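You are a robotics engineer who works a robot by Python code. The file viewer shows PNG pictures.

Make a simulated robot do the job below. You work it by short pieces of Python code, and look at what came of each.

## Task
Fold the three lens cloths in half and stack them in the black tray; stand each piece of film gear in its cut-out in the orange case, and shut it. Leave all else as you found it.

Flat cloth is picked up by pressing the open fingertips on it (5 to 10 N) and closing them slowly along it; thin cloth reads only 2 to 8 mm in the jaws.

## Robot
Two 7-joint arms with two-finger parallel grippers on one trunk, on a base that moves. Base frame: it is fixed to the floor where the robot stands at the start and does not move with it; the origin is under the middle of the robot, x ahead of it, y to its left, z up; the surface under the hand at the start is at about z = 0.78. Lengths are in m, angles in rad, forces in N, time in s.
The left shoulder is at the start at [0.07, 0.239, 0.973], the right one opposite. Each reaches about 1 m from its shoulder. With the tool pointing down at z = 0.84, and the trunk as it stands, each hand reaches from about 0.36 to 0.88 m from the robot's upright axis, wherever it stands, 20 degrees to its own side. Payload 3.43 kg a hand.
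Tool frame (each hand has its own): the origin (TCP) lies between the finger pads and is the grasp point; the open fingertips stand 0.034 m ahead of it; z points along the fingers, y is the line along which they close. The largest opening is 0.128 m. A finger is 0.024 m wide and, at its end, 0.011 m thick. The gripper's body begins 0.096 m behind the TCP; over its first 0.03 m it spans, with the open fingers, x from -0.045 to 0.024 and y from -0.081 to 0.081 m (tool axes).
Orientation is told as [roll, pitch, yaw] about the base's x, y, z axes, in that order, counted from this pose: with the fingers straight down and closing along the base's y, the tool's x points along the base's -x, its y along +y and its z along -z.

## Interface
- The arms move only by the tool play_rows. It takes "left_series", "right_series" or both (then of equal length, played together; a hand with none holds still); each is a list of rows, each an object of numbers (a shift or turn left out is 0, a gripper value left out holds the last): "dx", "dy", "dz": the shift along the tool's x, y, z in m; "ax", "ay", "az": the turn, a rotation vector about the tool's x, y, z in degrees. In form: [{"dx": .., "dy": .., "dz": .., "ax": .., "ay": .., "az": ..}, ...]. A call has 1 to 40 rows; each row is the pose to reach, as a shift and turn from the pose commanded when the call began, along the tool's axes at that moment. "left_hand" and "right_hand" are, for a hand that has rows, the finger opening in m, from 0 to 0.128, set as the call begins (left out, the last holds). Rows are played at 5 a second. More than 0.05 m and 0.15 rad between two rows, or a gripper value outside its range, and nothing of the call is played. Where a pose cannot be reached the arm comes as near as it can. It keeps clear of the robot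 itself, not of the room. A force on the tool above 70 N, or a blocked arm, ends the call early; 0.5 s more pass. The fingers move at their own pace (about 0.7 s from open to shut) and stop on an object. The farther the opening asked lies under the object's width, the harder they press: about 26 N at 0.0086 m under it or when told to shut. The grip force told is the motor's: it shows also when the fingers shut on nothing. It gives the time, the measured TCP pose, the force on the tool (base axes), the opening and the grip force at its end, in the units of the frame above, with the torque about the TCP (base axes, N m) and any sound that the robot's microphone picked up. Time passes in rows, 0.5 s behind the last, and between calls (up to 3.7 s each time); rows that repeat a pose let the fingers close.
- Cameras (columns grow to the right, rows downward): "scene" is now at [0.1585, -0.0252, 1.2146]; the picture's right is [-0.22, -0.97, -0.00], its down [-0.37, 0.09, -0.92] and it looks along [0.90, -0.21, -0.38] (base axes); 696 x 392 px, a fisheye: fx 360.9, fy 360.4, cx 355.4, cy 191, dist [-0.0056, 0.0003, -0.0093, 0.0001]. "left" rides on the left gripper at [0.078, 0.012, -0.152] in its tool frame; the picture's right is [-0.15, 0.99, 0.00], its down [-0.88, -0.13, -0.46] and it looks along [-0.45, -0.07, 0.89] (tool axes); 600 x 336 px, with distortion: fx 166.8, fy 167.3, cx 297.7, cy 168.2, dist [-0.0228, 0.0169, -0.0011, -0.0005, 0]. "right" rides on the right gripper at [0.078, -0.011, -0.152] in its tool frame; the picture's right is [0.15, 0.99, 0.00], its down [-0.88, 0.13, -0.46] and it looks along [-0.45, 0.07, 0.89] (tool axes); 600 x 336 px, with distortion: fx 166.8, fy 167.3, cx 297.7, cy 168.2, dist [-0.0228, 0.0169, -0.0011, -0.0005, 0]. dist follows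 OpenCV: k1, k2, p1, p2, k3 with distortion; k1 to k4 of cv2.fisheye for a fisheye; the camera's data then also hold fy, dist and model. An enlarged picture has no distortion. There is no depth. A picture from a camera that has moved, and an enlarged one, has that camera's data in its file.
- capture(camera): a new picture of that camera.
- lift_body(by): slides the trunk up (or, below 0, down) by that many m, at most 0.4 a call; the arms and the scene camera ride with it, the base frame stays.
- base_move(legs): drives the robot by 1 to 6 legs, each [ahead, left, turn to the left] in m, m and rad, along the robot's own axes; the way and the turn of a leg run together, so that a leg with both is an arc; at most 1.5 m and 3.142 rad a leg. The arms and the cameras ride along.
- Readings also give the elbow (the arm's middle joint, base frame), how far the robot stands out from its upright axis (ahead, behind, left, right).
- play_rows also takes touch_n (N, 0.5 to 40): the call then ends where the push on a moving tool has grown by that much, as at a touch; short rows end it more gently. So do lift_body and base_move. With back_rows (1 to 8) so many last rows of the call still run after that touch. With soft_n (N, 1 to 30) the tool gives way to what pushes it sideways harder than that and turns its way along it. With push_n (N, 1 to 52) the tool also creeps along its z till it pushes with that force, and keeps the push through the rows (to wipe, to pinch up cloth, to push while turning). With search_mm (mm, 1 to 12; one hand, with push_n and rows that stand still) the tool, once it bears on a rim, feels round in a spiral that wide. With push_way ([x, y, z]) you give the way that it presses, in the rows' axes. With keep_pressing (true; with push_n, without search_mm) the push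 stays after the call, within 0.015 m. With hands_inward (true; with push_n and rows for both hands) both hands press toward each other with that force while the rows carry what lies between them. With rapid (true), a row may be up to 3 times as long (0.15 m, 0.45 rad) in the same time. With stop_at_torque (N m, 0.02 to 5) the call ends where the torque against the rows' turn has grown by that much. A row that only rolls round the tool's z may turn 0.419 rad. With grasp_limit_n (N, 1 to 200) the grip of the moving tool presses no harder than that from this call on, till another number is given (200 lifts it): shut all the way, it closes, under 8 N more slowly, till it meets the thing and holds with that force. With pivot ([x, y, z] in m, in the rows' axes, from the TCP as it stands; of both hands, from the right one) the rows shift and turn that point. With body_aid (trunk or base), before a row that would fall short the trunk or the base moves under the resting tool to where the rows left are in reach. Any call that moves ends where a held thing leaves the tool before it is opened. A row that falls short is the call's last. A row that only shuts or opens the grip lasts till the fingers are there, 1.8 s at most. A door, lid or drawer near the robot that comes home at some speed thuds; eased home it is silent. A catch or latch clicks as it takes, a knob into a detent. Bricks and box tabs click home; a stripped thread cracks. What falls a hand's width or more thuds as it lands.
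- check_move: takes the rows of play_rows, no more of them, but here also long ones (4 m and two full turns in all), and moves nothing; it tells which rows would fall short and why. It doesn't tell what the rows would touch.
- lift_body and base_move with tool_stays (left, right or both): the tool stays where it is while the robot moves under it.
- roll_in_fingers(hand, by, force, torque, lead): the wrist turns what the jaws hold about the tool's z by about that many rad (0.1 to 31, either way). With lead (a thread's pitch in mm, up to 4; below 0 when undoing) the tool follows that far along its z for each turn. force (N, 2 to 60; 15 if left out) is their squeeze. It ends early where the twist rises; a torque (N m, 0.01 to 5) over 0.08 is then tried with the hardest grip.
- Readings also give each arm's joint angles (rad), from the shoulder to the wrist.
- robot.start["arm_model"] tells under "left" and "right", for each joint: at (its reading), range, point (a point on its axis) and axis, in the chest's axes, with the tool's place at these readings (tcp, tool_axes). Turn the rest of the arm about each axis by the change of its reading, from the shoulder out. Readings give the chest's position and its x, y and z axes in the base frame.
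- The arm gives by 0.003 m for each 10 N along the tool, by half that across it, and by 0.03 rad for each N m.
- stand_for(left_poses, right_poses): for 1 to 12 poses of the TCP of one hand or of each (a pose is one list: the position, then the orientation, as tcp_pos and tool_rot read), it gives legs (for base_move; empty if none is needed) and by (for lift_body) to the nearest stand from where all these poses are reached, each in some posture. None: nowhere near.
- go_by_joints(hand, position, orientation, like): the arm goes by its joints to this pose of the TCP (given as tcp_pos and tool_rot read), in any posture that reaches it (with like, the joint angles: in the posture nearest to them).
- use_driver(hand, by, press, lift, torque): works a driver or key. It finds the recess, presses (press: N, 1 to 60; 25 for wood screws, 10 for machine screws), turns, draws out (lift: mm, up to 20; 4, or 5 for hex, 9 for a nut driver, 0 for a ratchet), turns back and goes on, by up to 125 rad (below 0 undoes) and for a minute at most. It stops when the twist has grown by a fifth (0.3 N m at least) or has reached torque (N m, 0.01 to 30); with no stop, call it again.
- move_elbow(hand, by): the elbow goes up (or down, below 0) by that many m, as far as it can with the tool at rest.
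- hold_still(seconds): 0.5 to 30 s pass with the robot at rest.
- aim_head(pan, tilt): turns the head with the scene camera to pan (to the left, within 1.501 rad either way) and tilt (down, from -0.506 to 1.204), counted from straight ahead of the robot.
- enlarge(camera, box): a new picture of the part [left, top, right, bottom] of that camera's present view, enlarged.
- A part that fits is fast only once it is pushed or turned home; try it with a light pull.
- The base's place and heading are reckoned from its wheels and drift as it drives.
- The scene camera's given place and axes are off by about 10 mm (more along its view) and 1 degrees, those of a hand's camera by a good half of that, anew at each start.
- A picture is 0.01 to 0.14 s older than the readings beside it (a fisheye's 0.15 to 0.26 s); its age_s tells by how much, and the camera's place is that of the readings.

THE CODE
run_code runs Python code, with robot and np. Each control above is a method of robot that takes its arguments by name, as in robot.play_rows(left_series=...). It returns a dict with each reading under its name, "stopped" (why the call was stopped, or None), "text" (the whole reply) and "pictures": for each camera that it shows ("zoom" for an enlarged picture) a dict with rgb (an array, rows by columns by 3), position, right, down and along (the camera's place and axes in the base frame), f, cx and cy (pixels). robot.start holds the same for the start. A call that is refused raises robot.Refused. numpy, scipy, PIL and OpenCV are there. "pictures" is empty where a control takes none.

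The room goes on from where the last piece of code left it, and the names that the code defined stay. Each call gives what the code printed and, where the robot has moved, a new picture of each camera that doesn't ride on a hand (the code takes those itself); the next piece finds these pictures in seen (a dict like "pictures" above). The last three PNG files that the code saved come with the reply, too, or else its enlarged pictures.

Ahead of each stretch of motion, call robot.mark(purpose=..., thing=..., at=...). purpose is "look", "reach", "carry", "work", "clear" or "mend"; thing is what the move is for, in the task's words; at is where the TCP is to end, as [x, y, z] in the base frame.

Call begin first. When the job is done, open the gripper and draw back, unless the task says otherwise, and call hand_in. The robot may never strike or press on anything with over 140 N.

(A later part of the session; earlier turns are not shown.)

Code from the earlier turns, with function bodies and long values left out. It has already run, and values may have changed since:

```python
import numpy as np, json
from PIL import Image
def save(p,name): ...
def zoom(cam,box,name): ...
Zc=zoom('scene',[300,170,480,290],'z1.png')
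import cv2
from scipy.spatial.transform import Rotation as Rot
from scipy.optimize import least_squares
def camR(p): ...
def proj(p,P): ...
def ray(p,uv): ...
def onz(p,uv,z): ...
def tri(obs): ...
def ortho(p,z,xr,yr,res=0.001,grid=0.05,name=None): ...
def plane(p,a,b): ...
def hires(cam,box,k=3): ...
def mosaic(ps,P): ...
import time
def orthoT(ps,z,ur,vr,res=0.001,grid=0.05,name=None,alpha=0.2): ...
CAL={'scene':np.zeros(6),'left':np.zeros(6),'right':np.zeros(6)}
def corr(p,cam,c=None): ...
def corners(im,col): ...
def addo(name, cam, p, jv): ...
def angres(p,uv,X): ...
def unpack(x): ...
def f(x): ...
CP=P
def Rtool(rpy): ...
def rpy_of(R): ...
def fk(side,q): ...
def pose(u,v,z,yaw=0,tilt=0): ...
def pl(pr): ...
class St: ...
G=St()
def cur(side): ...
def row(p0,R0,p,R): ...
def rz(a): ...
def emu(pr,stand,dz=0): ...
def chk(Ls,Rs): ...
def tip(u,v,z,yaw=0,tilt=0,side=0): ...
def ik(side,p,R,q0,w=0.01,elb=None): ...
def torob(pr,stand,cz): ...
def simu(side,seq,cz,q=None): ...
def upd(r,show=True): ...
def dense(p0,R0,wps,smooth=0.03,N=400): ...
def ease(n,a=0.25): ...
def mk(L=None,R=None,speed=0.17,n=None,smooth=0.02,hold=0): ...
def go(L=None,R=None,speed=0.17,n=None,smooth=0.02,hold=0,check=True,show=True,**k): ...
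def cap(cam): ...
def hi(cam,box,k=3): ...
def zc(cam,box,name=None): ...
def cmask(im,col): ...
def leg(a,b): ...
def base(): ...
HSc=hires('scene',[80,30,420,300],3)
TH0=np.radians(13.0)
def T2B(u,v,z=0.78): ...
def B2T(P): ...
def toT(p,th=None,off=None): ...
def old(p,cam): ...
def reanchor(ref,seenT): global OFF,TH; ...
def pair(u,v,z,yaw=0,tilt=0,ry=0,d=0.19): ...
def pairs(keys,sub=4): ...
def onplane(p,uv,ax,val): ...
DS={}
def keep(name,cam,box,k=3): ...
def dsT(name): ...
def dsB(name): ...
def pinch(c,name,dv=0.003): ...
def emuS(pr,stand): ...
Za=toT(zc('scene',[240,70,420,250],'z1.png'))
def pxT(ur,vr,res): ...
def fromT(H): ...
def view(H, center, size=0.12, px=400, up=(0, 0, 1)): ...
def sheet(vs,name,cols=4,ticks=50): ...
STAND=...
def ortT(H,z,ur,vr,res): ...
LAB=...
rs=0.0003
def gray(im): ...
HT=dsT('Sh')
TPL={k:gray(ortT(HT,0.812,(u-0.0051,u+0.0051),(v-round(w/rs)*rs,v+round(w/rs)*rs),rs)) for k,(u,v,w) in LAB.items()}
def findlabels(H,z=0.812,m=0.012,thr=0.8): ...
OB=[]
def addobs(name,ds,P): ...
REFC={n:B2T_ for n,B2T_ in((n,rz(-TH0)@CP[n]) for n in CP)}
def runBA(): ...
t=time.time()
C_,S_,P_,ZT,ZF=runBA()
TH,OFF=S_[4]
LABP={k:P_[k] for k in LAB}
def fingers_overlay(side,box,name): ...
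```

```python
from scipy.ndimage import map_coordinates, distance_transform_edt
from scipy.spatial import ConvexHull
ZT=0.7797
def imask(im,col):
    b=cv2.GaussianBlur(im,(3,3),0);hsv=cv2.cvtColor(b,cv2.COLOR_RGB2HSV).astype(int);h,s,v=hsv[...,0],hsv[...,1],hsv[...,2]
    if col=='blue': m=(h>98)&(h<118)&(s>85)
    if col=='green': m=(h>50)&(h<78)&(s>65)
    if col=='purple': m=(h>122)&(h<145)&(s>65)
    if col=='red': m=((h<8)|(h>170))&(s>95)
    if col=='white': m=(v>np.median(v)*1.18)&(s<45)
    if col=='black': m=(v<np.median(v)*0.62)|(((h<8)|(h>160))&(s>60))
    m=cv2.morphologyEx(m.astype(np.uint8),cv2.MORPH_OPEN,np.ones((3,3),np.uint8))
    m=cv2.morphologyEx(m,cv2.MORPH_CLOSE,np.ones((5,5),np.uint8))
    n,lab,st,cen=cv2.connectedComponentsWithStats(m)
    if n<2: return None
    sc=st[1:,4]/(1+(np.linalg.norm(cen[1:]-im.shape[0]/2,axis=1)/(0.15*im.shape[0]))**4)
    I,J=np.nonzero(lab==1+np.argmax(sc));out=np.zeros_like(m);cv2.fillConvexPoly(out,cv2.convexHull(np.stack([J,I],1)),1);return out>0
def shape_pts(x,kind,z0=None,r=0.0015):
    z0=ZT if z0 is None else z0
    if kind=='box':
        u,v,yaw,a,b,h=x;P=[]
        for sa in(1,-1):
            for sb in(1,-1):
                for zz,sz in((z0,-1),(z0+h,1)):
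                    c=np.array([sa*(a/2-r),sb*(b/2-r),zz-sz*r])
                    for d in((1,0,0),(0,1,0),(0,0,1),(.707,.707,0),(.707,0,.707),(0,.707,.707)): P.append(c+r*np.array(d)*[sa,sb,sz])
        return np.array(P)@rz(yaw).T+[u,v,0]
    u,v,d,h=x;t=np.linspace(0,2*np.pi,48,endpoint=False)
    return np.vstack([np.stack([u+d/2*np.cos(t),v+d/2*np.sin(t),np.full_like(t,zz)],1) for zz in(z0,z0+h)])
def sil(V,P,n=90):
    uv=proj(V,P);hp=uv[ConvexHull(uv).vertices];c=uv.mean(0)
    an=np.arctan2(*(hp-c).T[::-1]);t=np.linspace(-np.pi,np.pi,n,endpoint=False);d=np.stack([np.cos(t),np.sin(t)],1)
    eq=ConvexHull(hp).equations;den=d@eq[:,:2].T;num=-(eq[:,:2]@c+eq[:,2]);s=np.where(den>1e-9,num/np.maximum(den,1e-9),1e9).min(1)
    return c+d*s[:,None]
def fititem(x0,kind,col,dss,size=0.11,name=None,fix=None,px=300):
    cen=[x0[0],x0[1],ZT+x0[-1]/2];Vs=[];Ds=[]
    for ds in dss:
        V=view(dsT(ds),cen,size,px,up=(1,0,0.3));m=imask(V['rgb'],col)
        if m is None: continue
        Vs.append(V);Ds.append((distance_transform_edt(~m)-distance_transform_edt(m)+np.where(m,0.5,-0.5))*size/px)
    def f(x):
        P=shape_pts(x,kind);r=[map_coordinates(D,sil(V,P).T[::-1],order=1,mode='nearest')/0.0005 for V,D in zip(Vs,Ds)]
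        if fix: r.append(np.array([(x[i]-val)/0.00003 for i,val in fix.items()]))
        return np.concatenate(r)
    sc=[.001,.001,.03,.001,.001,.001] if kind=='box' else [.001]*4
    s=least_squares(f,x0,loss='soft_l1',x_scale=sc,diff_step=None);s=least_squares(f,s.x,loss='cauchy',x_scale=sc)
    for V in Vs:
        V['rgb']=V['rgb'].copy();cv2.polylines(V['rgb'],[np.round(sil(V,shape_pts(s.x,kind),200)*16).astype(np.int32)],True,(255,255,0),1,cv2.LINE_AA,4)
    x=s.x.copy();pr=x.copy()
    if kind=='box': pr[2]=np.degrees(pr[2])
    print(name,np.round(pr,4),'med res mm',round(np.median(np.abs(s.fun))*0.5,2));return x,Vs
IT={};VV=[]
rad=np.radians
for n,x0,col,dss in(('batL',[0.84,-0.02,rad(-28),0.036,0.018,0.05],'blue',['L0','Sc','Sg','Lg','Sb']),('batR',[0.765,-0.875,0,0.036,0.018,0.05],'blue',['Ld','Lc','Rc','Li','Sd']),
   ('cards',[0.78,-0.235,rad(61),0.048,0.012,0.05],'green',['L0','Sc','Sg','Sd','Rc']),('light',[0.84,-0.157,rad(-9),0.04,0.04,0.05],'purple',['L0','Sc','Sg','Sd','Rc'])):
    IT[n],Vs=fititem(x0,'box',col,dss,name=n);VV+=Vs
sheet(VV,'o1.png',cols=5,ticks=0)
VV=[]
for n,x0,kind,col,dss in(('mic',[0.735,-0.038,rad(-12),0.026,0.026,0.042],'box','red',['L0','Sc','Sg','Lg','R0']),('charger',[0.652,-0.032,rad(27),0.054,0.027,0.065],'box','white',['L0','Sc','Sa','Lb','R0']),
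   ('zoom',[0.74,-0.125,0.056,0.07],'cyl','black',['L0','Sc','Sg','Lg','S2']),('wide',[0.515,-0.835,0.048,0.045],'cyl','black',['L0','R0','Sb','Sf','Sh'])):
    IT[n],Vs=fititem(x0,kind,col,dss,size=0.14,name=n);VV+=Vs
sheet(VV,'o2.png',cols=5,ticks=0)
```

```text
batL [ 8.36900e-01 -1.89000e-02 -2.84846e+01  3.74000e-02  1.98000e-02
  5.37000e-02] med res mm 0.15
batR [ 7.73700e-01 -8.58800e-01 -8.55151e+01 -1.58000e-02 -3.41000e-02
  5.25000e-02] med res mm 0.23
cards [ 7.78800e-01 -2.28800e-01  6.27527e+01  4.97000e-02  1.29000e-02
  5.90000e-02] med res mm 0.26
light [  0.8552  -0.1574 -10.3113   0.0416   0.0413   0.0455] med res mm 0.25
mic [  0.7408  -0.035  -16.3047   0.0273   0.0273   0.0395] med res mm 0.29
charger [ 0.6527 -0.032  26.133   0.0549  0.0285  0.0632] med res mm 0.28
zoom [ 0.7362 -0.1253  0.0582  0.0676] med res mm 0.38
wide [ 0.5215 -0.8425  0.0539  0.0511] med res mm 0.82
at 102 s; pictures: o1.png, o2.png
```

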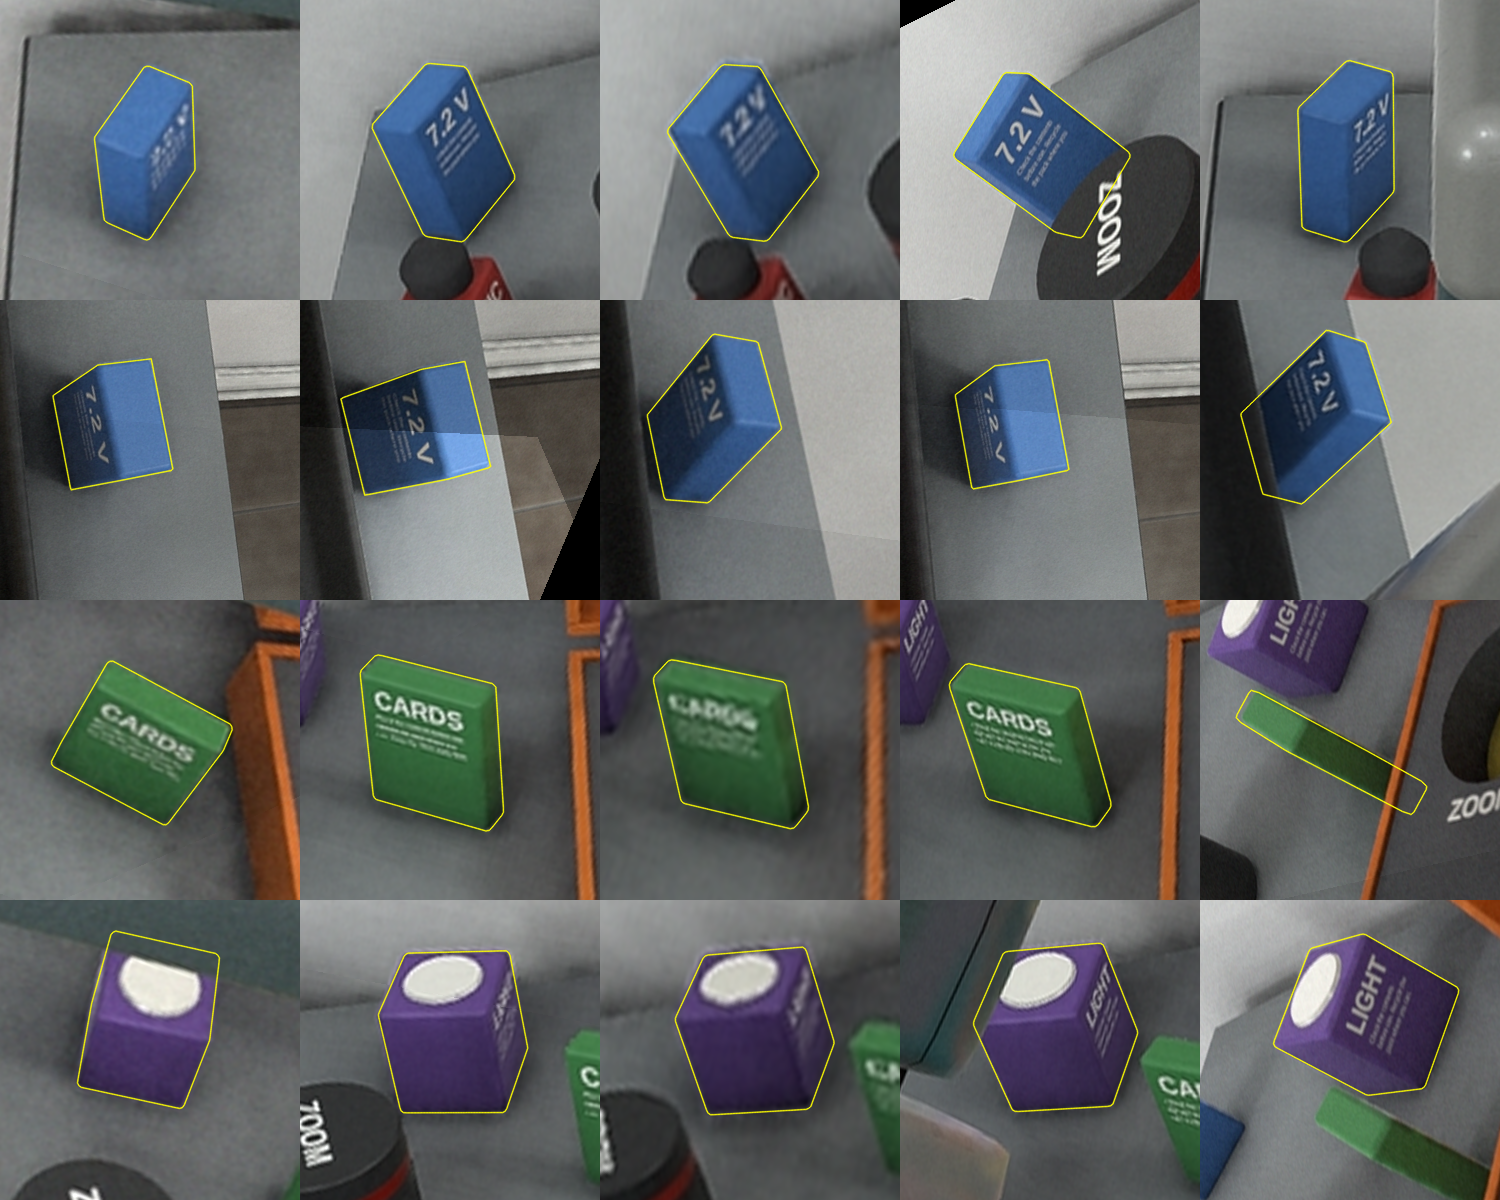

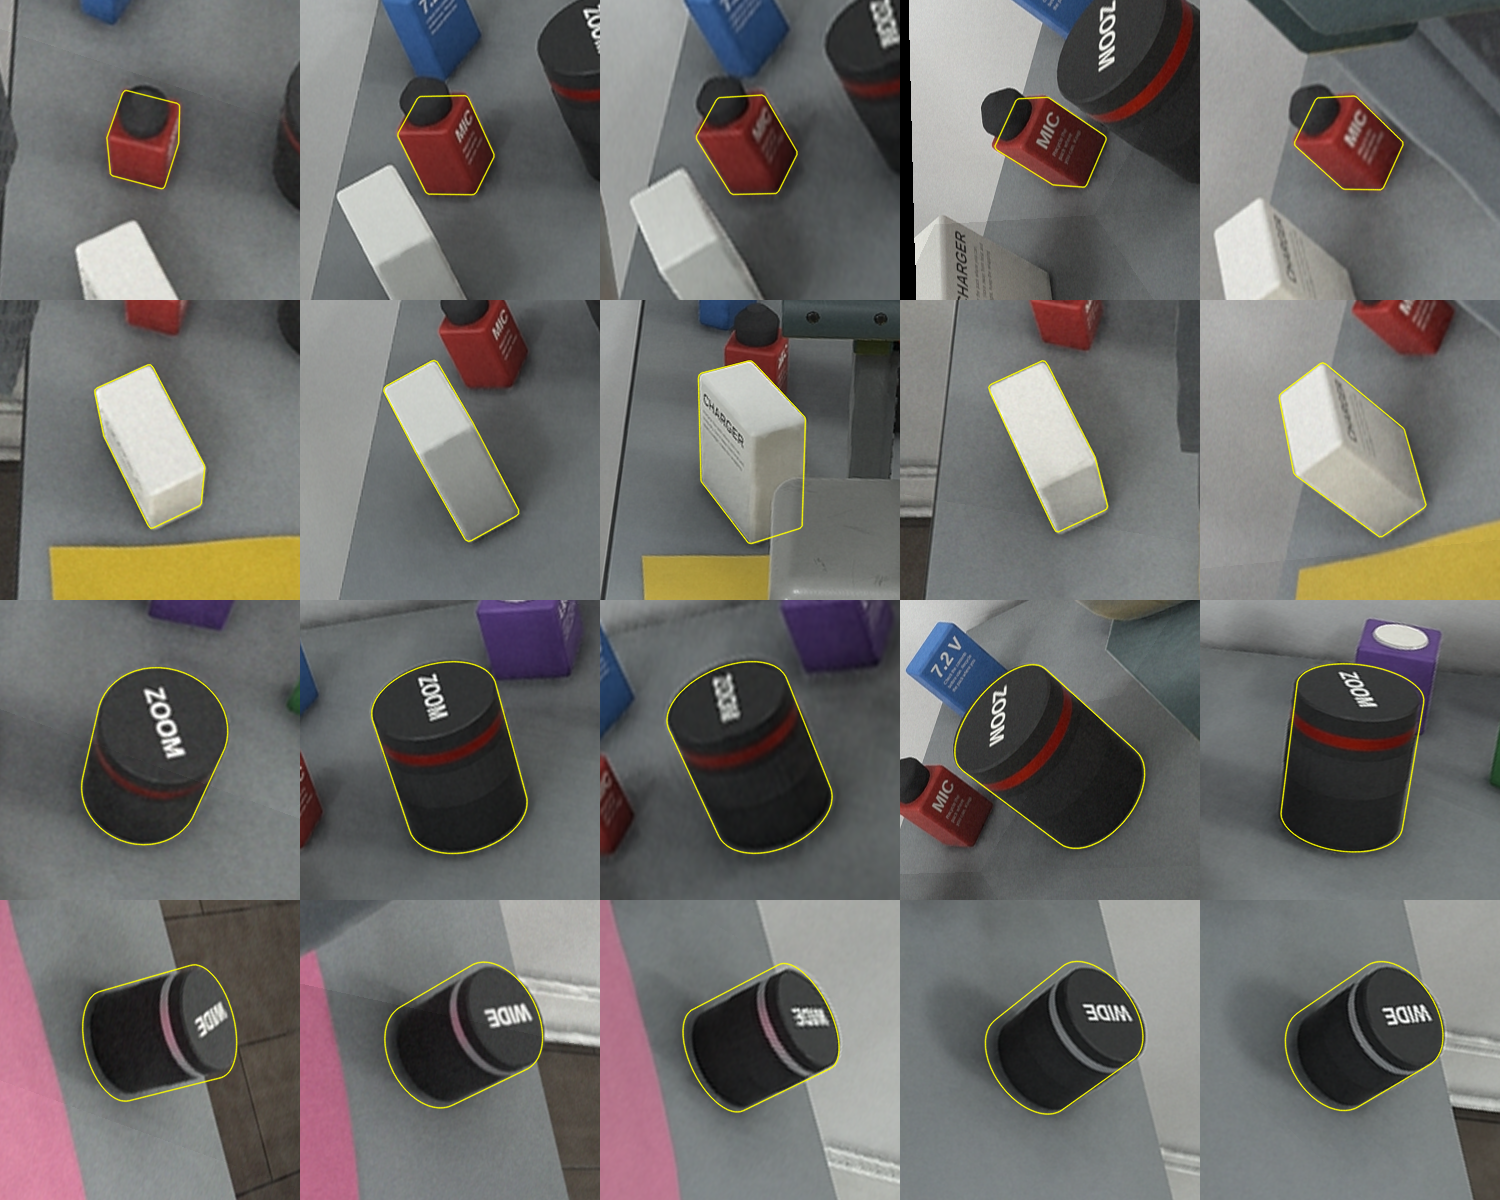

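```python
np.set_printoptions(suppress=True,linewidth=160)
_im=imask
def imask(im,col):
    if col=='dark':
        b=cv2.GaussianBlur(im,(3,3),0).astype(int).mean(2);m=(b<np.median(b)*0.42).astype(np.uint8)
        m=cv2.morphologyEx(m,cv2.MORPH_OPEN,np.ones((3,3),np.uint8));m[:60]=0;m[-60:]=0;m[:,:60]=0;m[:,-50:]=0
        I,J=np.nonzero(m);out=np.zeros_like(m);cv2.fillConvexPoly(out,cv2.convexHull(np.stack([J,I],1)),1);return out>0
    return _im(im,col)
IT['batR'],V1=fititem([0.7737,-0.8588,rad(4),0.037,0.019,0.053],'box','blue',['Ld','Lc','Rc','Li','Sd'],name='batR')
IT['wide'],V2=fititem([0.521,-0.843,0.05,0.05],'cyl','dark',['Sd','Sa','Sb','Sf','Sh'],size=0.14,name='wide')
sheet(V1+V2,'o1.png',cols=5,ticks=0)
ZF=0.8134
HO={'zoom':(0.773,-0.331,0.061,0.061),'wide':(0.773,-0.410,0.053,0.053),'light':(0.7725,-0.4787,0.0455,0.0455),'mic':(0.7722,-0.5463,0.031,0.031),'b1':(0.6843,-0.324,0.0228,0.041),'b2':(0.6843,-0.386,0.0228,0.041),'charger':(0.684,-0.458,0.0315,0.059),'cards':(0.6838,-0.540,0.0165,0.0525)}
def holefit(H,k,h=None):
    u,v,a,b=HO[k] if h is None else h;res=0.0002;m=0.006
    im=ortT(H,ZF,(u-a/2-m,u+a/2+m),(v-b/2-m,v+b/2+m),res).astype(np.float32);im=cv2.GaussianBlur(im,(0,0),1.2)
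    U0,V0=u+a/2+m,v+b/2+m;w=0.003 if k in('zoom','wide') else 0.3*min(a,b)
    def prof(ax):
        if ax==0: c=(V0-v)/res;p=im[:,int(c-w/res):int(c+w/res)].mean(1)
        else: c=(U0-u)/res;p=im[int(c-w/res):int(c+w/res)].mean(0)
        g=np.linalg.norm(np.gradient(p,axis=0),axis=1);n=len(g);out=[]
        for c in(m/res,n-m/res):
            i0=int(c-12);i=i0+np.argmax(g[i0:i0+25]);out.append(i)
        return np.array(out)*res
    eu=U0-prof(0);ev=V0-prof(1);return np.array([eu.mean(),ev.mean(),eu[0]-eu[1],ev[0]-ev[1]])
HOLE={}
for k in HO:
    A_=np.array([holefit(dsT(ds),k) for ds in('Lb','Rc','Ri','Sh','Sd','Sf','Sc')]);HOLE[k]=np.median(A_,0);print(k,np.round(HOLE[k],4),np.round(A_.std(0)*1000,1))
ims=[ortT(dsT(ds),0.792,(0.73,0.81),(-0.58,-0.44),0.0003) for ds in('Lc','Rc','Sh')]
Image.fromarray(np.vstack(ims)).save('o2.png')
orthoT(dsB('Ld'),0.0,(0.7,1.1),(-1.7,-1.2),res=0.001,grid=0.05,name='o3.png');
```

```text
batR [ 0.7738 -0.8588  4.5425  0.0375  0.02    0.0528] med res mm 0.2
wide [ 0.5216 -0.8459  0.05    0.0362] med res mm 0.56
zoom [ 0.7735 -0.3299  0.0642  0.0604] [0.9 0.4 1.5 0.1]
wide [ 0.7737 -0.4089  0.0556  0.0524] [0.8 0.3 1.3 0.1]
light [ 0.7736 -0.4779  0.0482  0.045 ] [0.1 0.3 0.3 0.3]
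mic [ 0.7733 -0.5449  0.0336  0.0308] [0.1 0.2 0.3 0.1]
b1 [ 0.6853 -0.3227  0.0256  0.0408] [0.5 0.5 1.  0.1]
b2 [ 0.6853 -0.3848  0.0256  0.0406] [0.4 0.2 0.7 0.1]
charger [ 0.685  -0.4568  0.0344  0.059 ] [0.1 0.2 0.2 0.2]
cards [ 0.6836 -0.5388  0.0176  0.0528] [0.9 0.2 1.5 0.1]
at 102 s; pictures: o1.png, o2.png, o3.png
```

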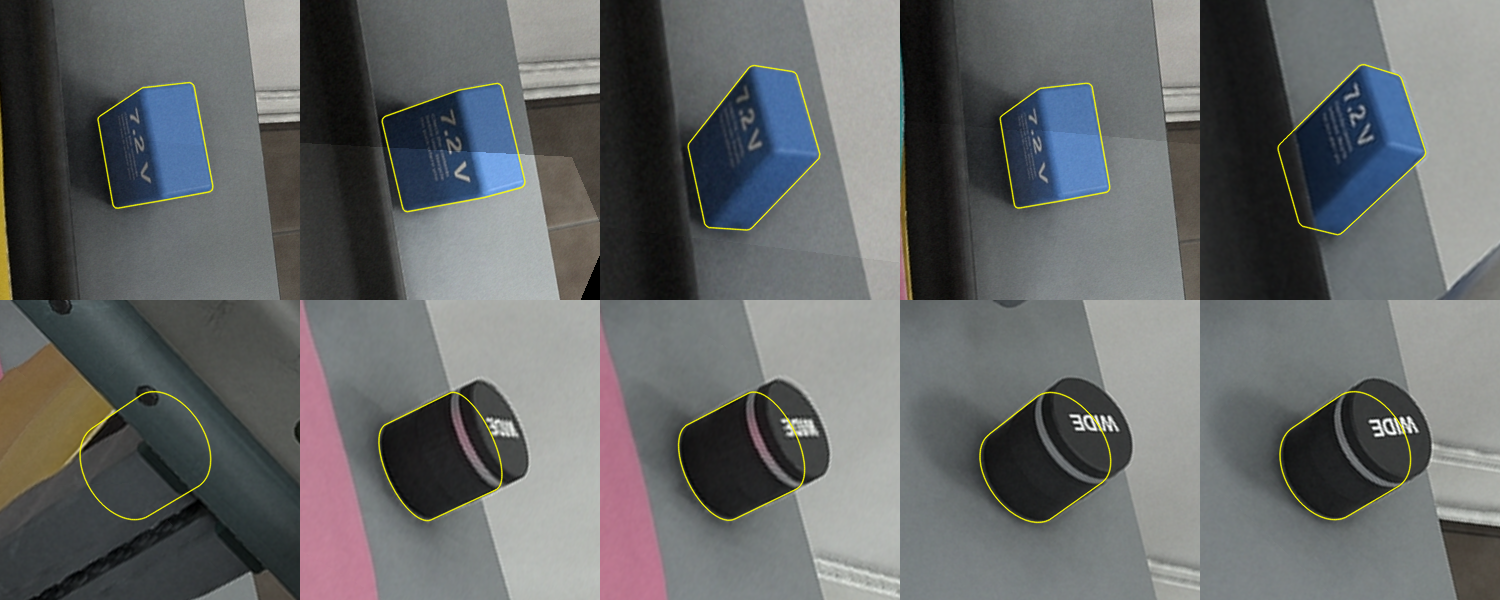

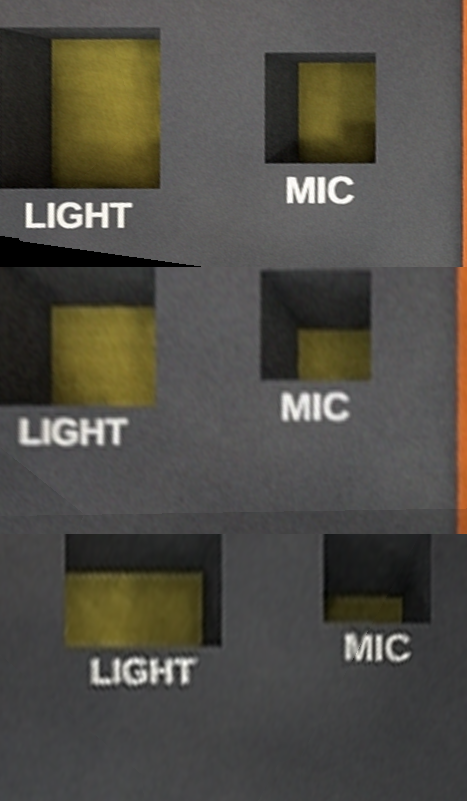

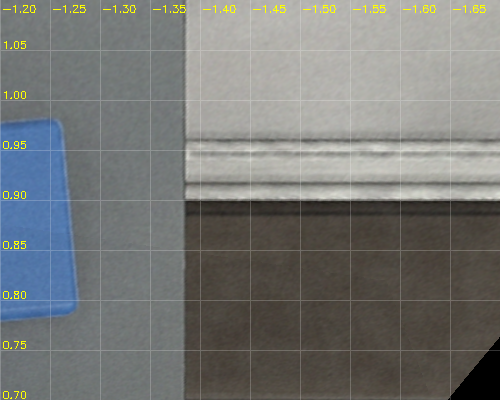

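```python
def holefit(H,k,h=None):
    u,v,a,b=HO[k] if h is None else h;res=0.0002;m=0.006
    im=ortT(H,ZF,(u-a/2-m,u+a/2+m),(v-b/2-m,v+b/2+m),res).astype(np.float32);im=cv2.GaussianBlur(im,(0,0),1.2)
    U0,V0=u+a/2+m,v+b/2+m;w=0.003 if k in('zoom','wide') else 0.3*min(a,b)
    def prof(ax):
        if ax==0: c=(V0-v)/res;p=im[:,int(c-w/res):int(c+w/res)].mean(1)
        else: c=(U0-u)/res;p=im[int(c-w/res):int(c+w/res)].mean(0)
        g=np.linalg.norm(np.gradient(p,axis=0),axis=1);n=len(g);out=[]
        for c in(m/res,n-m/res):
            i0=int(c-7);i=i0+np.argmax(g[i0:i0+15]);out.append(i)
        return np.array(out)*res
    eu=U0-prof(0);ev=V0-prof(1);return np.array([eu.mean(),ev.mean(),eu[0]-eu[1],ev[0]-ev[1]])
for k in HO:
    HO[k]=(0.775 if HO[k][0]>0.7 else 0.6865,HOLE[k][1],HO[k][2],HOLE[k][3])
    A_=np.array([holefit(dsT(ds),k) for ds in('Lb','Rc','Ri','Sh','Sd','Sf','Sc')]);HOLE[k]=np.median(A_,0);print(k,np.round(HOLE[k],4),np.round(A_.std(0)*1000,1))
IT['wide'][3]=0.051
u,v=IT['wide'][:2]
robot.mark(purpose='reach',thing='wide lens',at=[float(x) for x in tip(u,v,0.81)[0]])
r=go(L=[tip(0.79,-0.76,0.915,-8,6),tip(0.70,-0.64,0.935,-35,0),tip(0.62,-0.555,0.94,-65,0)],R=[tip(0.57,-0.835,0.885,-15,2),tip(u,v,0.875,-20),tip(u,v,0.85,-20)],right_hand=0.075,left_hand=0.04,speed=0.15,grasp_limit_n=200)
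keep('Rj','right',[200,60,400,230])
x,V=fititem(IT['wide'],'cyl','black',['Rj'],size=0.14,name='wide',fix={2:0.0495,3:0.051},px=500);sheet(V,'o1.png',1,0)
```

```text
zoom [ 0.7754 -0.3298  0.061   0.0606] [0.2 0.3 0.3 0.1]
wide [ 0.7747 -0.4088  0.0536  0.0526] [0.3 0.2 1.  0.1]
light [ 0.7754 -0.4779  0.0452  0.045 ] [0.4 0.3 1.  0.3]
mic [ 0.7753 -0.5449  0.0308  0.0308] [0.3 0.2 0.1 0.1]
b1 [ 0.6874 -0.3227  0.0228  0.0408] [0.4 0.6 1.  0.1]
b2 [ 0.6875 -0.3848  0.0228  0.0406] [0.2 0.2 0.  0.1]
charger [ 0.6862 -0.4568  0.0332  0.0588] [0.6 0.2 1.4 0.1]
cards [ 0.6873 -0.5388  0.0168  0.0528] [0.2 0.2 0.1 0.1]
stopped: None clock 106.1 base [0.1941, -0.2194, -0.735] chest z 1.0712
  left tcpT [ 0.6205 -0.5544  0.9729] tipT [ 0.6207 -0.5545  0.9389] rpy [  0.1  -0.3 -65.1] F [0.1, -0.1, -0.4] w 0.0402 g 0.2 elb [0.81, -0.08, 1.217] q [2.059, 0.785, -1.813, 2.035, 1.915, -1.518, 1.014]
  right tcpT [ 0.5207 -0.8457  0.8848] tipT [ 0.5207 -0.8458  0.8508] rpy [ -0.2  -0.1 -20.2] F [0.3, 0.7, 0.5] w 0.0745 g 0.1 elb [0.354, -0.763, 1.179] q [1.852, 0.194, -1.934, 1.265, -1.216, 1.37, -2.756]
   ["left joints allow a turn about the tool's z of: [4.014, -2.094]", "right joints allow a turn about the tool's z of: [5.934, -0.175]"]
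wide [ 0.5218 -0.8464  0.0501  0.051 ] med res mm 0.19
at 106 s; pictures: scene, o1.png
```

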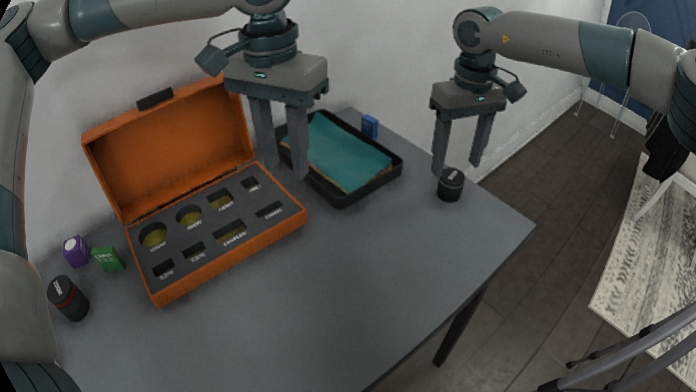

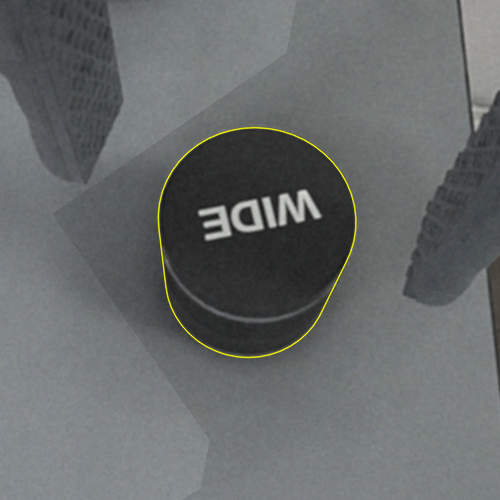

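```python
for k in HOLE: HOLE[k][0]=0.7753 if HOLE[k][0]>0.7 else 0.6874
IT['wide']=x.copy()
def mv(side,wps,**k): return go(**{('L' if side=='left' else 'R'):wps},**k)
def brief(side):
    p,R=cur(side);print(side,'tip',np.round(B2T(p+R[:,2]*0.034),4),'rpy',np.round(np.degrees(rpy_of(rz(-TH)@R)),1),'F',G.r[side+'_wrist_force'],'w',G.r[side+'_width'],'g',G.r[side+'_gripper_force'],'elb',G.r[side+'_elbow'],G.r['stopped'],[l for l in G.txt.split('\n') if 'sound' in l or 'heard' in l or 'click' in l or 'thud' in l])
_upd=upd
def upd(r,show=True): G.txt=r['text'];return _upd(r,show)
def grip(side,w=0.0,n=5,lim=20):
    upd(robot.play_rows(**{side+'_series':[{'dz':0.0}]*n,side+'_hand':w},grasp_limit_n=lim),False);brief(side)
def poseT(side):
    p,R=cur(side);return B2T(p),rz(-TH)@R
def pick(side,n,zt,yaw,tilt=0):
    u,v=IT[n][:2];pr=tip(u,v,zt,yaw,tilt)
    off=-pr[1][:,2]*0.009;off[2]=0;pr=(pr[0]-off,pr[1])
    r=mv(side,[(pr[0]+[0,0,0.025],pr[1]),pr],speed=0.06,smooth=0.005,hold=1,show=False)
    if r is None: return False
    brief(side)
    if r['stopped'] or abs(G.r[side+'_wrist_force'][2])>3.5: return False
    grip(side,n=2)
    G.grasp=poseT(side);return G.r[side+'_width']>0.008
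ok=pick('right','wide',0.810,-20)
if ok:
    robot.mark(purpose='carry',thing='wide lens',at=[float(x) for x in tip(0.455,-0.745,0.9)[0]])
    mv('right',[tip(u,v,0.87,-20),tip(0.455,-0.745,0.90,-35)],speed=0.13)
    zc('right',[200,60,400,230],'r.png')
```

```text
right tip [ 0.5223 -0.846   0.8096] rpy [ -0.2   0.2 -19.8] F [0.0, 0.4, 0.8] w 0.0745 g 0.0 elb [0.361, -0.765, 1.154] None []
right tip [ 0.522  -0.8463  0.8096] rpy [ -0.1   0.4 -19.8] F [0.4, 1.1, 0.9] w 0.0491 g 17.6 elb [0.361, -0.765, 1.153] None []
stopped: None clock 111.7 base [0.1941, -0.2194, -0.735] chest z 1.0718
  left tcpT [ 0.6205 -0.5549  0.9728] tipT [ 0.6207 -0.555   0.9388] rpy [  0.1  -0.4 -65. ] F [-0.1, -0.1, 0.2] w 0.0402 g 0.0 elb [0.81, -0.081, 1.218] q [2.058, 0.784, -1.815, 2.033, 1.913, -1.517, 1.012]
  right tcpT [ 0.4556 -0.7452  0.9349] tipT [ 0.4557 -0.7452  0.9009] rpy [  0.1  -0.2 -35.2] F [0.2, 0.4, -1.1] w 0.0491 g 18.4 elb [0.302, -0.774, 1.245] q [2.023, 0.297, -1.925, 1.712, -1.166, 1.314, -2.192]
   ["right joints allow a turn about the tool's z of: [5.585, -0.873]"]
at 112 s; pictures: scene, r.png
```

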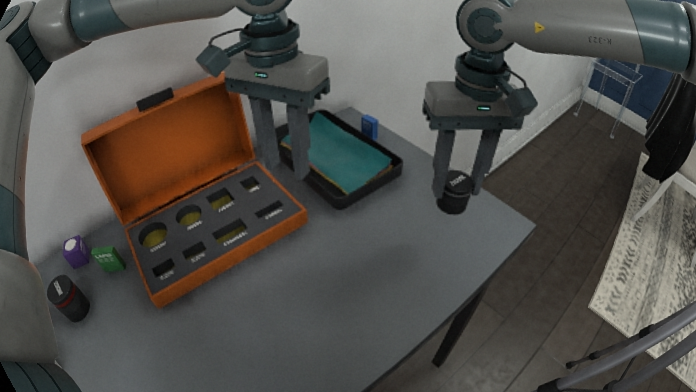

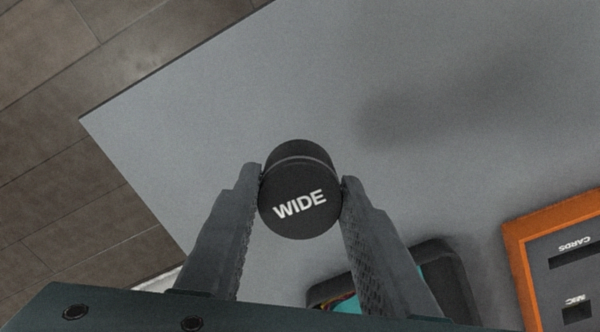

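```python
upd(robot.base_move(legs=[[0,0,round(-base()[2],3)]]))
upd(robot.aim_head(pan=0.0,tilt=0.72),False)
def relocate(names,Hs):
    ref=[];seenp=[]
    for H in Hs:
        fl=findlabels(H,ZF)
        print({k:np.round((P[:2]-LABP[k][:2])*1000,1).tolist() for k,P in fl.items()})
        for k,P in fl.items(): ref.append(LABP[k]);seenp.append(P)
    return ref,seenp
keep('Rk','right',[100,60,500,260]);keep('Lk','left',[60,40,500,260]);keep('Sk','scene',[150,90,620,300])
ref,sp=relocate(None,[dsT('Rk'),dsT('Lk'),dsT('Sk')])
save(cap('right'),'r.png');save(cap('left'),'l.png')
```

```text
stopped: None clock 114.2 base [0.1935, -0.22, 0.016] chest z 1.0718
  left tcpT [ 0.6933 -0.1483  0.9728] tipT [ 0.6935 -0.1484  0.9388] rpy [  0.1  -0.4 -21.9] F [-0.3, 0.0, -0.5] w 0.0402 g 0.1 elb [0.547, 0.302, 1.218] q [2.058, 0.784, -1.815, 2.033, 1.913, -1.517, 1.012]
  right tcpT [ 0.7028 -0.3999  0.9346] tipT [ 0.7029 -0.3998  0.9006] rpy [ 0.1 -0.2  8. ] F [-0.6, 0.4, -0.9] w 0.0491 g 18.5 elb [0.65, -0.551, 1.245] q [2.023, 0.297, -1.925, 1.712, -1.166, 1.312, -2.192]
{'b1': [0.5, 8.1], 'b2': [1.6, 8.2], 'charger': [2.9, 8.1], 'cards': [4.2, 8.3]}
{'b1': [1.0, 8.4], 'b2': [2.1, 8.2], 'charger': [3.4, 8.1], 'cards': [4.7, 8.2]}
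{'zoom': [0.9, 8.7], 'b1': [0.8, 7.7], 'b2': [1.7, 7.8], 'charger': [2.8, 7.8], 'cards': [4.0, 7.9]}
at 115 s; pictures: scene, r.png, l.png
```

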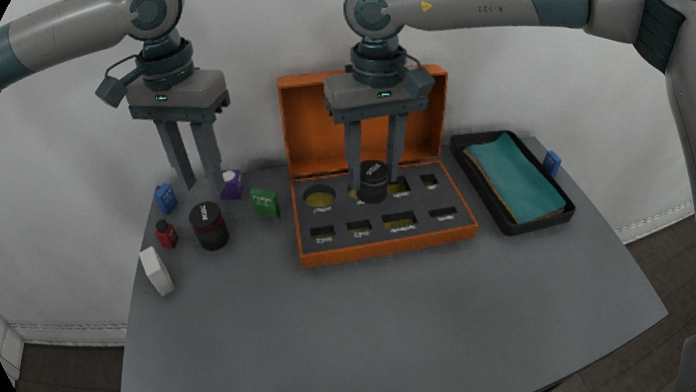

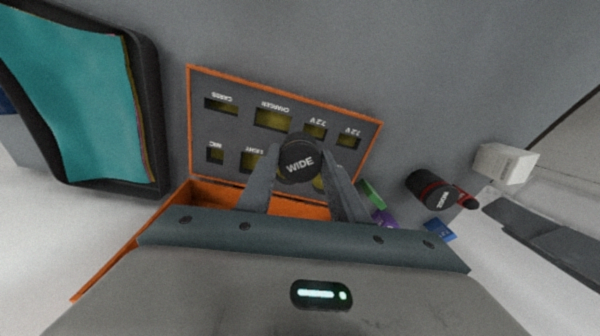

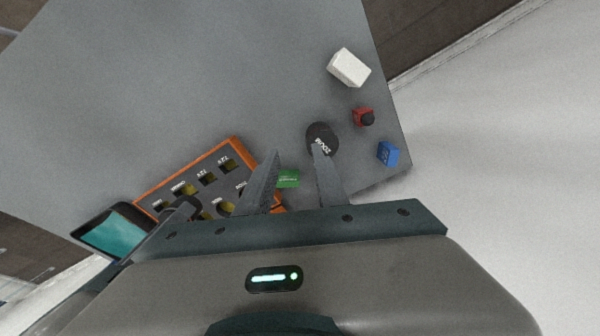

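```python
reanchor(ref,sp)
for n in('Rk','Lk','Sk'): DS[n]=(DS[n][0],DS[n][1],TH,OFF.copy())
KIND={'wide':'cyl','zoom':'cyl'}
def held(n,graspT):
    # item frame (origin at bottom centre) in tool axes, centred and squared by the jaws
    p,R=graspT;x=IT[n];yaw=0 if n in KIND else x[2]
    t=R.T@(np.array([x[0],x[1],ZT])-p);t[1]=0
    Ri=R.T@rz(yaw)
    if n not in KIND:
        k=np.argmax(np.abs(Ri[1,:2]));a=Ri[:,k];tg=np.array([0,np.sign(a[1]),0]);ax=np.cross(a,tg)
        Ri=Rot.from_rotvec(ax).as_matrix()@Ri
    return t,Ri
def itempts(n,pos,R):
    x=IT[n].copy();x[:2]=0
    if n not in KIND: x[2]=0
    return shape_pts(x,KIND.get(n,'box'),z0=0)@R.T+pos
def itempose(side,n):
    p,R=poseT(side);t,Ri=G.held;return p+R@t,R@Ri
def holeline(k,z=None):
    u,v,a,b=HOLE[k];z=ZF if z is None else z
    if k in KIND: t=np.linspace(0,2*np.pi,60);return np.stack([u+b/2*np.cos(t),v+b/2*np.sin(t),z+0*t],1)
    return np.array([[u+sa*a/2,v+sb*b/2,z] for sa,sb in((1,1),(1,-1),(-1,-1),(-1,1),(1,1))])
def look_at(cam,P,size=0.13,px=600):
    c=toT(cap(cam));uv=proj(c,np.array(P));d=np.linalg.norm(np.array(P)-c['position']);W_,H_=(696,392) if cam=='scene' else (600,336)
    s=max(c['f']*size/d*1.15,W_/6/(1 if cam=='scene' else 1.78));sw=s if cam=='scene' else s*1.78
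    l=np.clip(uv[0]-sw/2,0,W_-sw);t=np.clip(uv[1]-s/2,0,H_-s)
    return view([toT(zc(cam,[l,t,l+sw,t+s]))],P,size,px,up=(1,0,0.3))
def overlay(side,n,k=None,name='o1.png',cams=None,size=0.13):
    pos,R=itempose(side,n);Vs=[]
    for cam in cams or (side,'scene'):
        V=look_at(cam,pos+[0,0,0.012],size);V['raw']=V['rgb'];V['rgb']=V['rgb'].copy()
        cv2.polylines(V['rgb'],[np.round(sil(V,itempts(n,pos,R),240)*16).astype(np.int32)],True,(255,255,0),1,cv2.LINE_AA,4)
        if k: cv2.polylines(V['rgb'],[np.round(proj(V,holeline(k))*16).astype(np.int32)],False,(0,255,255),1,cv2.LINE_AA,4)
        Vs.append(V)
    sheet(Vs,name,len(Vs),0);print('item at',np.round(pos,4),'rpy',np.round(Rot.from_matrix(R).as_euler('xyz',degrees=True),1),'' if not k else ('off',np.round((pos[:2]-HOLE[k][:2])*1000,1)));return Vs
def toolfor(u,v,z,yaw):
    t,Ri=G.held;R=rz(np.radians(yaw))@Ri.T;p=np.array([u,v,z])-R@t
    return T2B(*p),rz(TH)@R
def tyaw(pr): return np.round(np.degrees(rpy_of(rz(-TH)@pr[1])),1)
G.held=held('wide',G.grasp);print(G.held)
hu,hv=HOLE['wide'][:2];print(tyaw(toolfor(hu,hv,0.82,20)))
robot.mark(purpose='carry',thing='wide lens',at=[float(x) for x in toolfor(hu,hv,0.792,20)[0]])
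mv('right',[toolfor(hu,hv,0.855,20),toolfor(hu,hv,0.822,20)],speed=0.09,hold=1)
overlay('right','wide','wide');
```

```text
TH 13.179759568003405 OFF [-0.0030606 -0.0029563  0.       ] res [[0.0003, -0.0], [0.0003, -0.0001], [0.0001, -0.0001], [0.0001, -0.0001], [-0.0001, -0.0004], [-0.0003, -0.0002], [-0.0003, -0.0002], [-0.0004, -0.0001], [-0.0001, 0.0004], [-0.0, 0.0003], [0.0, 0.0003], [0.0001, 0.0003], [0.0003, 0.0003]]
(array([-0.00005389,  0.        ,  0.06390141]), array([[-0.94109026,  0.33808301,  0.00699994],
       [ 0.33807744,  0.94111617, -0.00199995],
       [-0.00726391,  0.00048439, -0.9999735 ]]))
[-0.1  0.4  0.2]
stopped: None clock 117.3 base [0.1935, -0.22, 0.014] chest z 1.0709
  left tcpT [ 0.6952 -0.1562  0.9729] tipT [ 0.6954 -0.1562  0.9389] rpy [  0.1  -0.4 -22.9] F [-0.3, -0.3, -0.5] w 0.0402 g 0.1 elb [0.547, 0.302, 1.217] q [2.059, 0.785, -1.813, 2.033, 1.915, -1.518, 1.012]
  right tcpT [ 0.7754 -0.4092  0.8859] tipT [ 0.7751 -0.4093  0.8519] rpy [-0.1  0.5  0.1] F [0.0, 0.7, -0.6] w 0.0491 g 17.5 elb [0.674, -0.509, 1.2] q [1.908, 0.195, -1.97, 1.426, -1.18, 1.312, -2.248]
   ["right joints allow a turn about the tool's z of: [5.585, -0.698]"]
item at [ 0.7749 -0.4093  0.822 ] rpy [ 0.   0.1 19.9] ('off', array([-0.4, -0.5]))
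at 117 s; pictures: scene, o1.png
```

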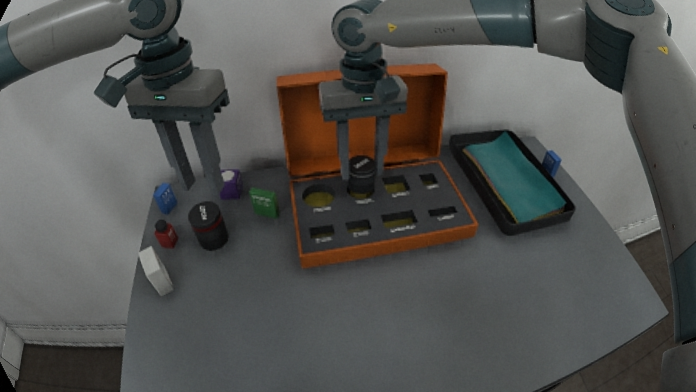

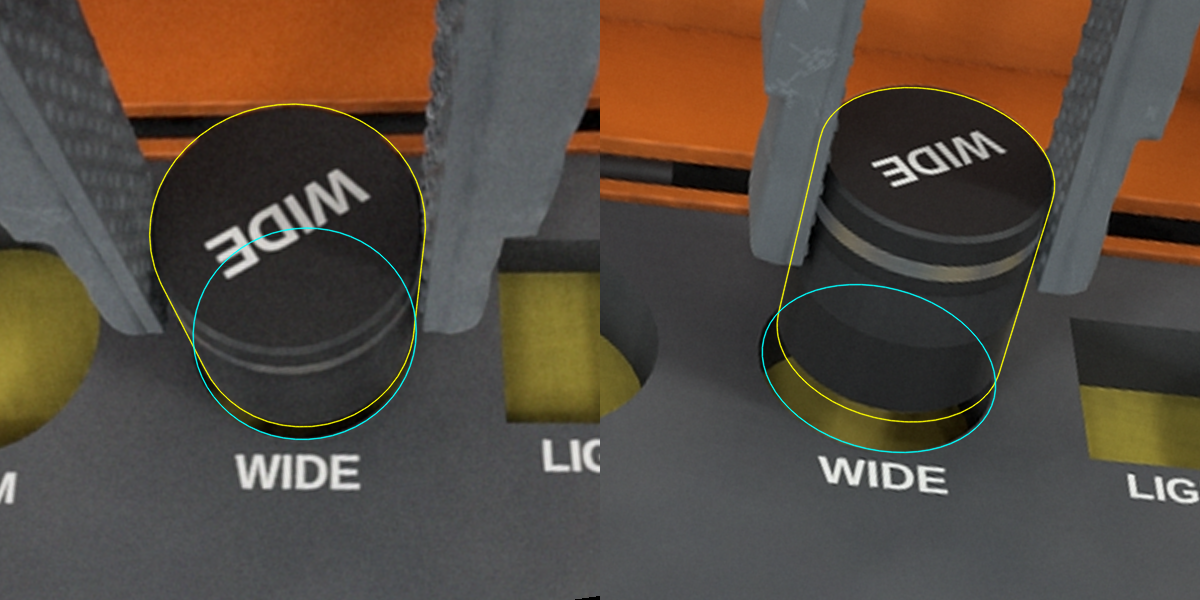

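```python
def insert(side,n,k,yaw,du=0,dv=0,zend=0.7895):
    hu,hv=HOLE[k][:2];hu+=du;hv+=dv
    r=mv(side,[toolfor(hu,hv,0.817,yaw),toolfor(hu,hv,zend,yaw)],speed=0.025,smooth=0.002,touch_n=4,show=False);brief(side)
    pos,R=itempose(side,n);print('item bottom',np.round(pos,4));return pos[2]
z=insert('right','wide','wide',20)
overlay('right','wide','wide');
```

```text
right tip [ 0.7762 -0.4081  0.8226] rpy [-0.2  0.1  0.2] F [-0.4, 1.0, 1.1] w 0.0491 g 17.9 elb [0.679, -0.507, 1.183] stopped in row 7 (right hand): the force on the tool changed by as much as was asked; the commanded pose now lies on the row's line, as far along as the tool got []
item bottom [ 0.7762 -0.4082  0.7927]
item at [ 0.7762 -0.4082  0.7927] rpy [-0.2 -0.2 20. ] ('off', array([0.9, 0.6]))
at 120 s; pictures: scene, o1.png
```

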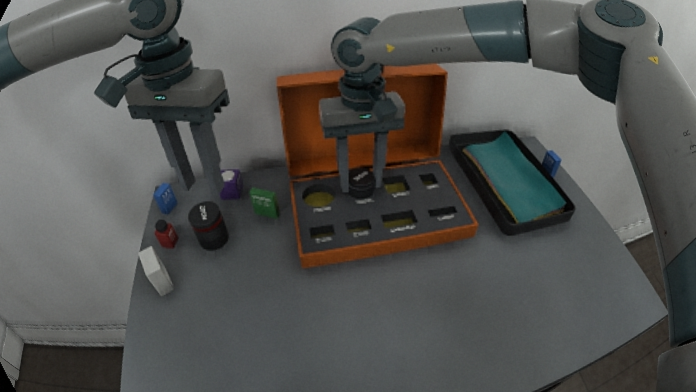

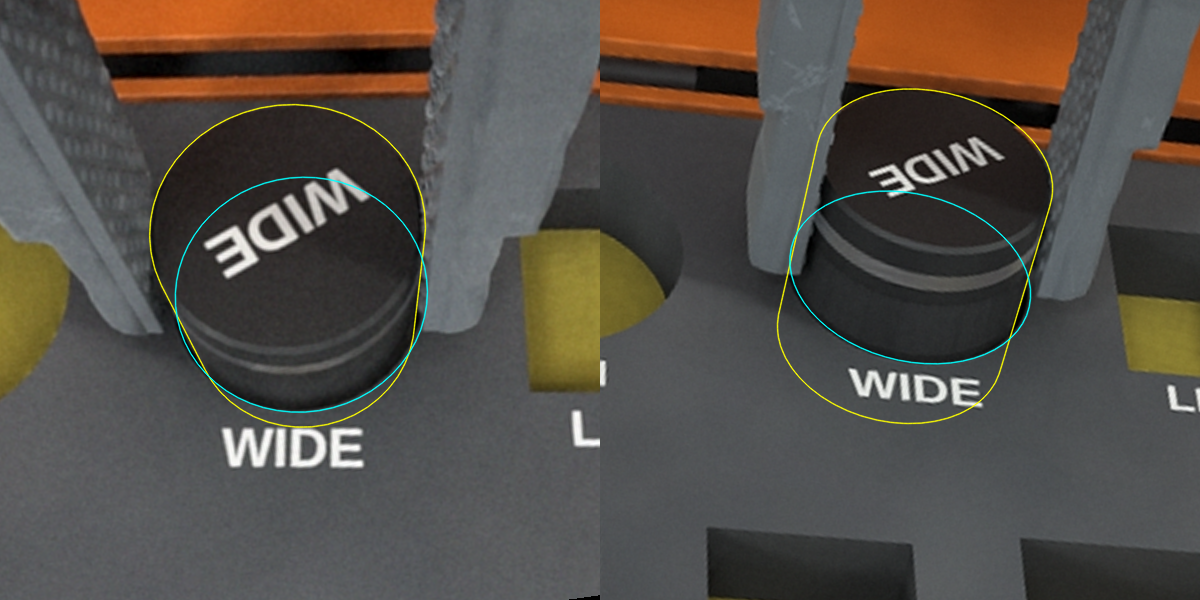

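```python
G.cmd={}
def ref_(side): return G.cmd.get(side) or cur(side)
def mk(L=None,R=None,speed=0.17,n=None,smooth=0.02,hold=0):
    D={s:dense(*ref_(s),w,smooth) for s,w in(('left',L),('right',R)) if w}
    ln=max(d[2] for d in D.values())
    if n is None: n=int(np.clip(np.ceil(ln/speed*5),2,40-hold))
    kw={};G.plan={}
    for s,(X,Rm,_) in D.items():
        idx=np.round(ease(n)*(len(X)-1)).astype(int);p0,R0=ref_(s)
        rows=[row(p0,R0,X[i],Rm[i]) for i in idx];kw[s+'_series']=rows+[rows[-1]]*hold;G.plan[s]=[(X[i],Rm[i]) for i in idx]
    return kw
def boxpts(x,y,z,n=5): return np.stack(np.meshgrid(np.linspace(*x,n),np.linspace(*y,n),np.linspace(*z,n)),-1).reshape(-1,3)
HB=np.vstack([boxpts((-0.045,0.024),(-0.081,0.081),(-0.16,-0.096)),boxpts((0.04,0.105),(-0.03,0.03),(-0.19,-0.135),3),boxpts((-0.048,0.048),(-0.048,0.048),(-0.29,-0.16),4)])
LIDANG=98.0;HINGE=np.array([0.8245,0,0.8155])
def lidR(a): return Rot.from_euler('y',np.radians(a)).as_matrix()
def clear(plan,lid=True):
    dl=dw=9
    for p,R in plan:
        P=B2T(p+HB@R.T);dw=min(dw,0.918-P[:,0].max())
        Q=(P-HINGE)@lidR(LIDANG)
        for lo,hi in(((-0.187,-0.592,0),(0,-0.282,0.05)),((-0.207,-0.473,0.008),(0,-0.402,0.02))):
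            dl=min(dl,np.linalg.norm(np.maximum(np.maximum(np.array(lo)-Q,Q-np.array(hi)),0),axis=1).min())
    return round(dl,3),round(dw,3)
def go(L=None,R=None,speed=0.17,n=None,smooth=0.02,hold=0,check=True,show=True,minc=0.008,dry=False,**k):
    kw=mk(L,R,speed,n,smooth,hold);plan=G.plan
    cl={s:clear(plan[s]) for s in plan}
    if check or dry:
        t=robot.check_move(**kw)['text']
        if dry: print(t,cl);return None
        if t!='every row is in reach' or min(min(c) for c in cl.values())<minc: print('NOT PLAYED:',t,cl);return None
    r=upd(robot.play_rows(**kw,**k),show)
    for s in plan:
        if r['stopped'] or 'push_n' in k or 'soft_n' in k: G.cmd.pop(s,None)
        else:
            p,Rm=plan[s][-1];pm,Rme=cur(s)
            G.cmd[s]=(p+0.3*(pm-p),Rm@Rot.from_rotvec(0.3*Rot.from_matrix(Rm.T@Rme).as_rotvec()).as_matrix())
    return r
def release(side,w,name):
    robot.mark(purpose='clear',thing=name,at=[float(x) for x in cur(side)[0]+[0,0,0.05]])
    upd(robot.play_rows(**{side+'_series':[{'dz':0.0}]*2,side+'_hand':w}),False);brief(side)
release('right',0.061,'wide lens')
uR,vR,yR=IT['batR'][:3];yR=np.degrees(yR)-90
uL,vL,yL=IT['batL'][:3];yL=np.degrees(yL)
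robot.mark(purpose='reach',thing='7.2 V battery',at=[float(x) for x in tip(uR,vR,0.812)[0]])
r=go(R=[tip(0.775,-0.409,0.875,0),tip(0.725,-0.54,0.89,-20),tip(0.745,-0.75,0.89,-68),tip(uR,vR,0.88,yR),tip(uR,vR,0.85,yR)],L=[tip(uL-0.01,vL-0.005,0.90,yL,10),tip(uL-0.002,vL,0.86,yL,10)],speed=0.17,smooth=0.015,left_hand=0.042)
if r:
    keep('Rl','right',[230,90,370,200]);keep('Ll','left',[230,90,370,200])
    xr,V1=fititem(IT['batR'],'box','blue',['Rl'],name='batR',fix={3:0.0372,4:0.0197,5:0.053},px=500)
    xl,V2=fititem(IT['batL'],'box','blue',['Ll'],name='batL',fix={3:0.0372,4:0.0197,5:0.053},px=500);sheet(V1+V2,'o1.png',2,0)
    zc('scene',[280,150,480,280],'z1.png')
```

```text
right tip [ 0.7761 -0.4083  0.8225] rpy [-0.2  0.2  0.1] F [-0.5, 0.7, 0.8] w 0.061 g 0.0 elb [0.679, -0.507, 1.183] None []
stopped: None clock 125.1 base [0.1935, -0.22, 0.014] chest z 1.0708
  left tcpT [ 0.8293 -0.0164  0.8937] tipT [ 0.8344 -0.019   0.8602] rpy [  0.1  -9.8 -28.2] F [-0.5, 0.2, -0.6] w 0.0432 g 0.0 elb [0.488, 0.375, 1.141] q [1.901, 1.04, -1.873, 1.794, 1.649, -1.363, 0.457]
  right tcpT [ 0.7762 -0.8593  0.8829] tipT [ 0.7762 -0.8591  0.8489] rpy [  0.    0.2 -85.3] F [-0.7, 0.4, 0.6] w 0.061 g 0.1 elb [0.61, -0.703, 1.16] q [1.876, 0.677, -2.128, 0.969, -1.166, 1.417, -1.676]
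   ["left joints allow a turn about the tool's z of: [3.316, -2.443]", "right joints allow a turn about the tool's z of: [4.712, -1.222]"]
batR [ 0.7759 -0.8577  5.8078  0.0372  0.0197  0.053 ] med res mm 0.3
batL [  0.8381  -0.0183 -28.133    0.0372   0.0197   0.053 ] med res mm 0.08
at 125 s; pictures: scene, o1.png, z1.png
```

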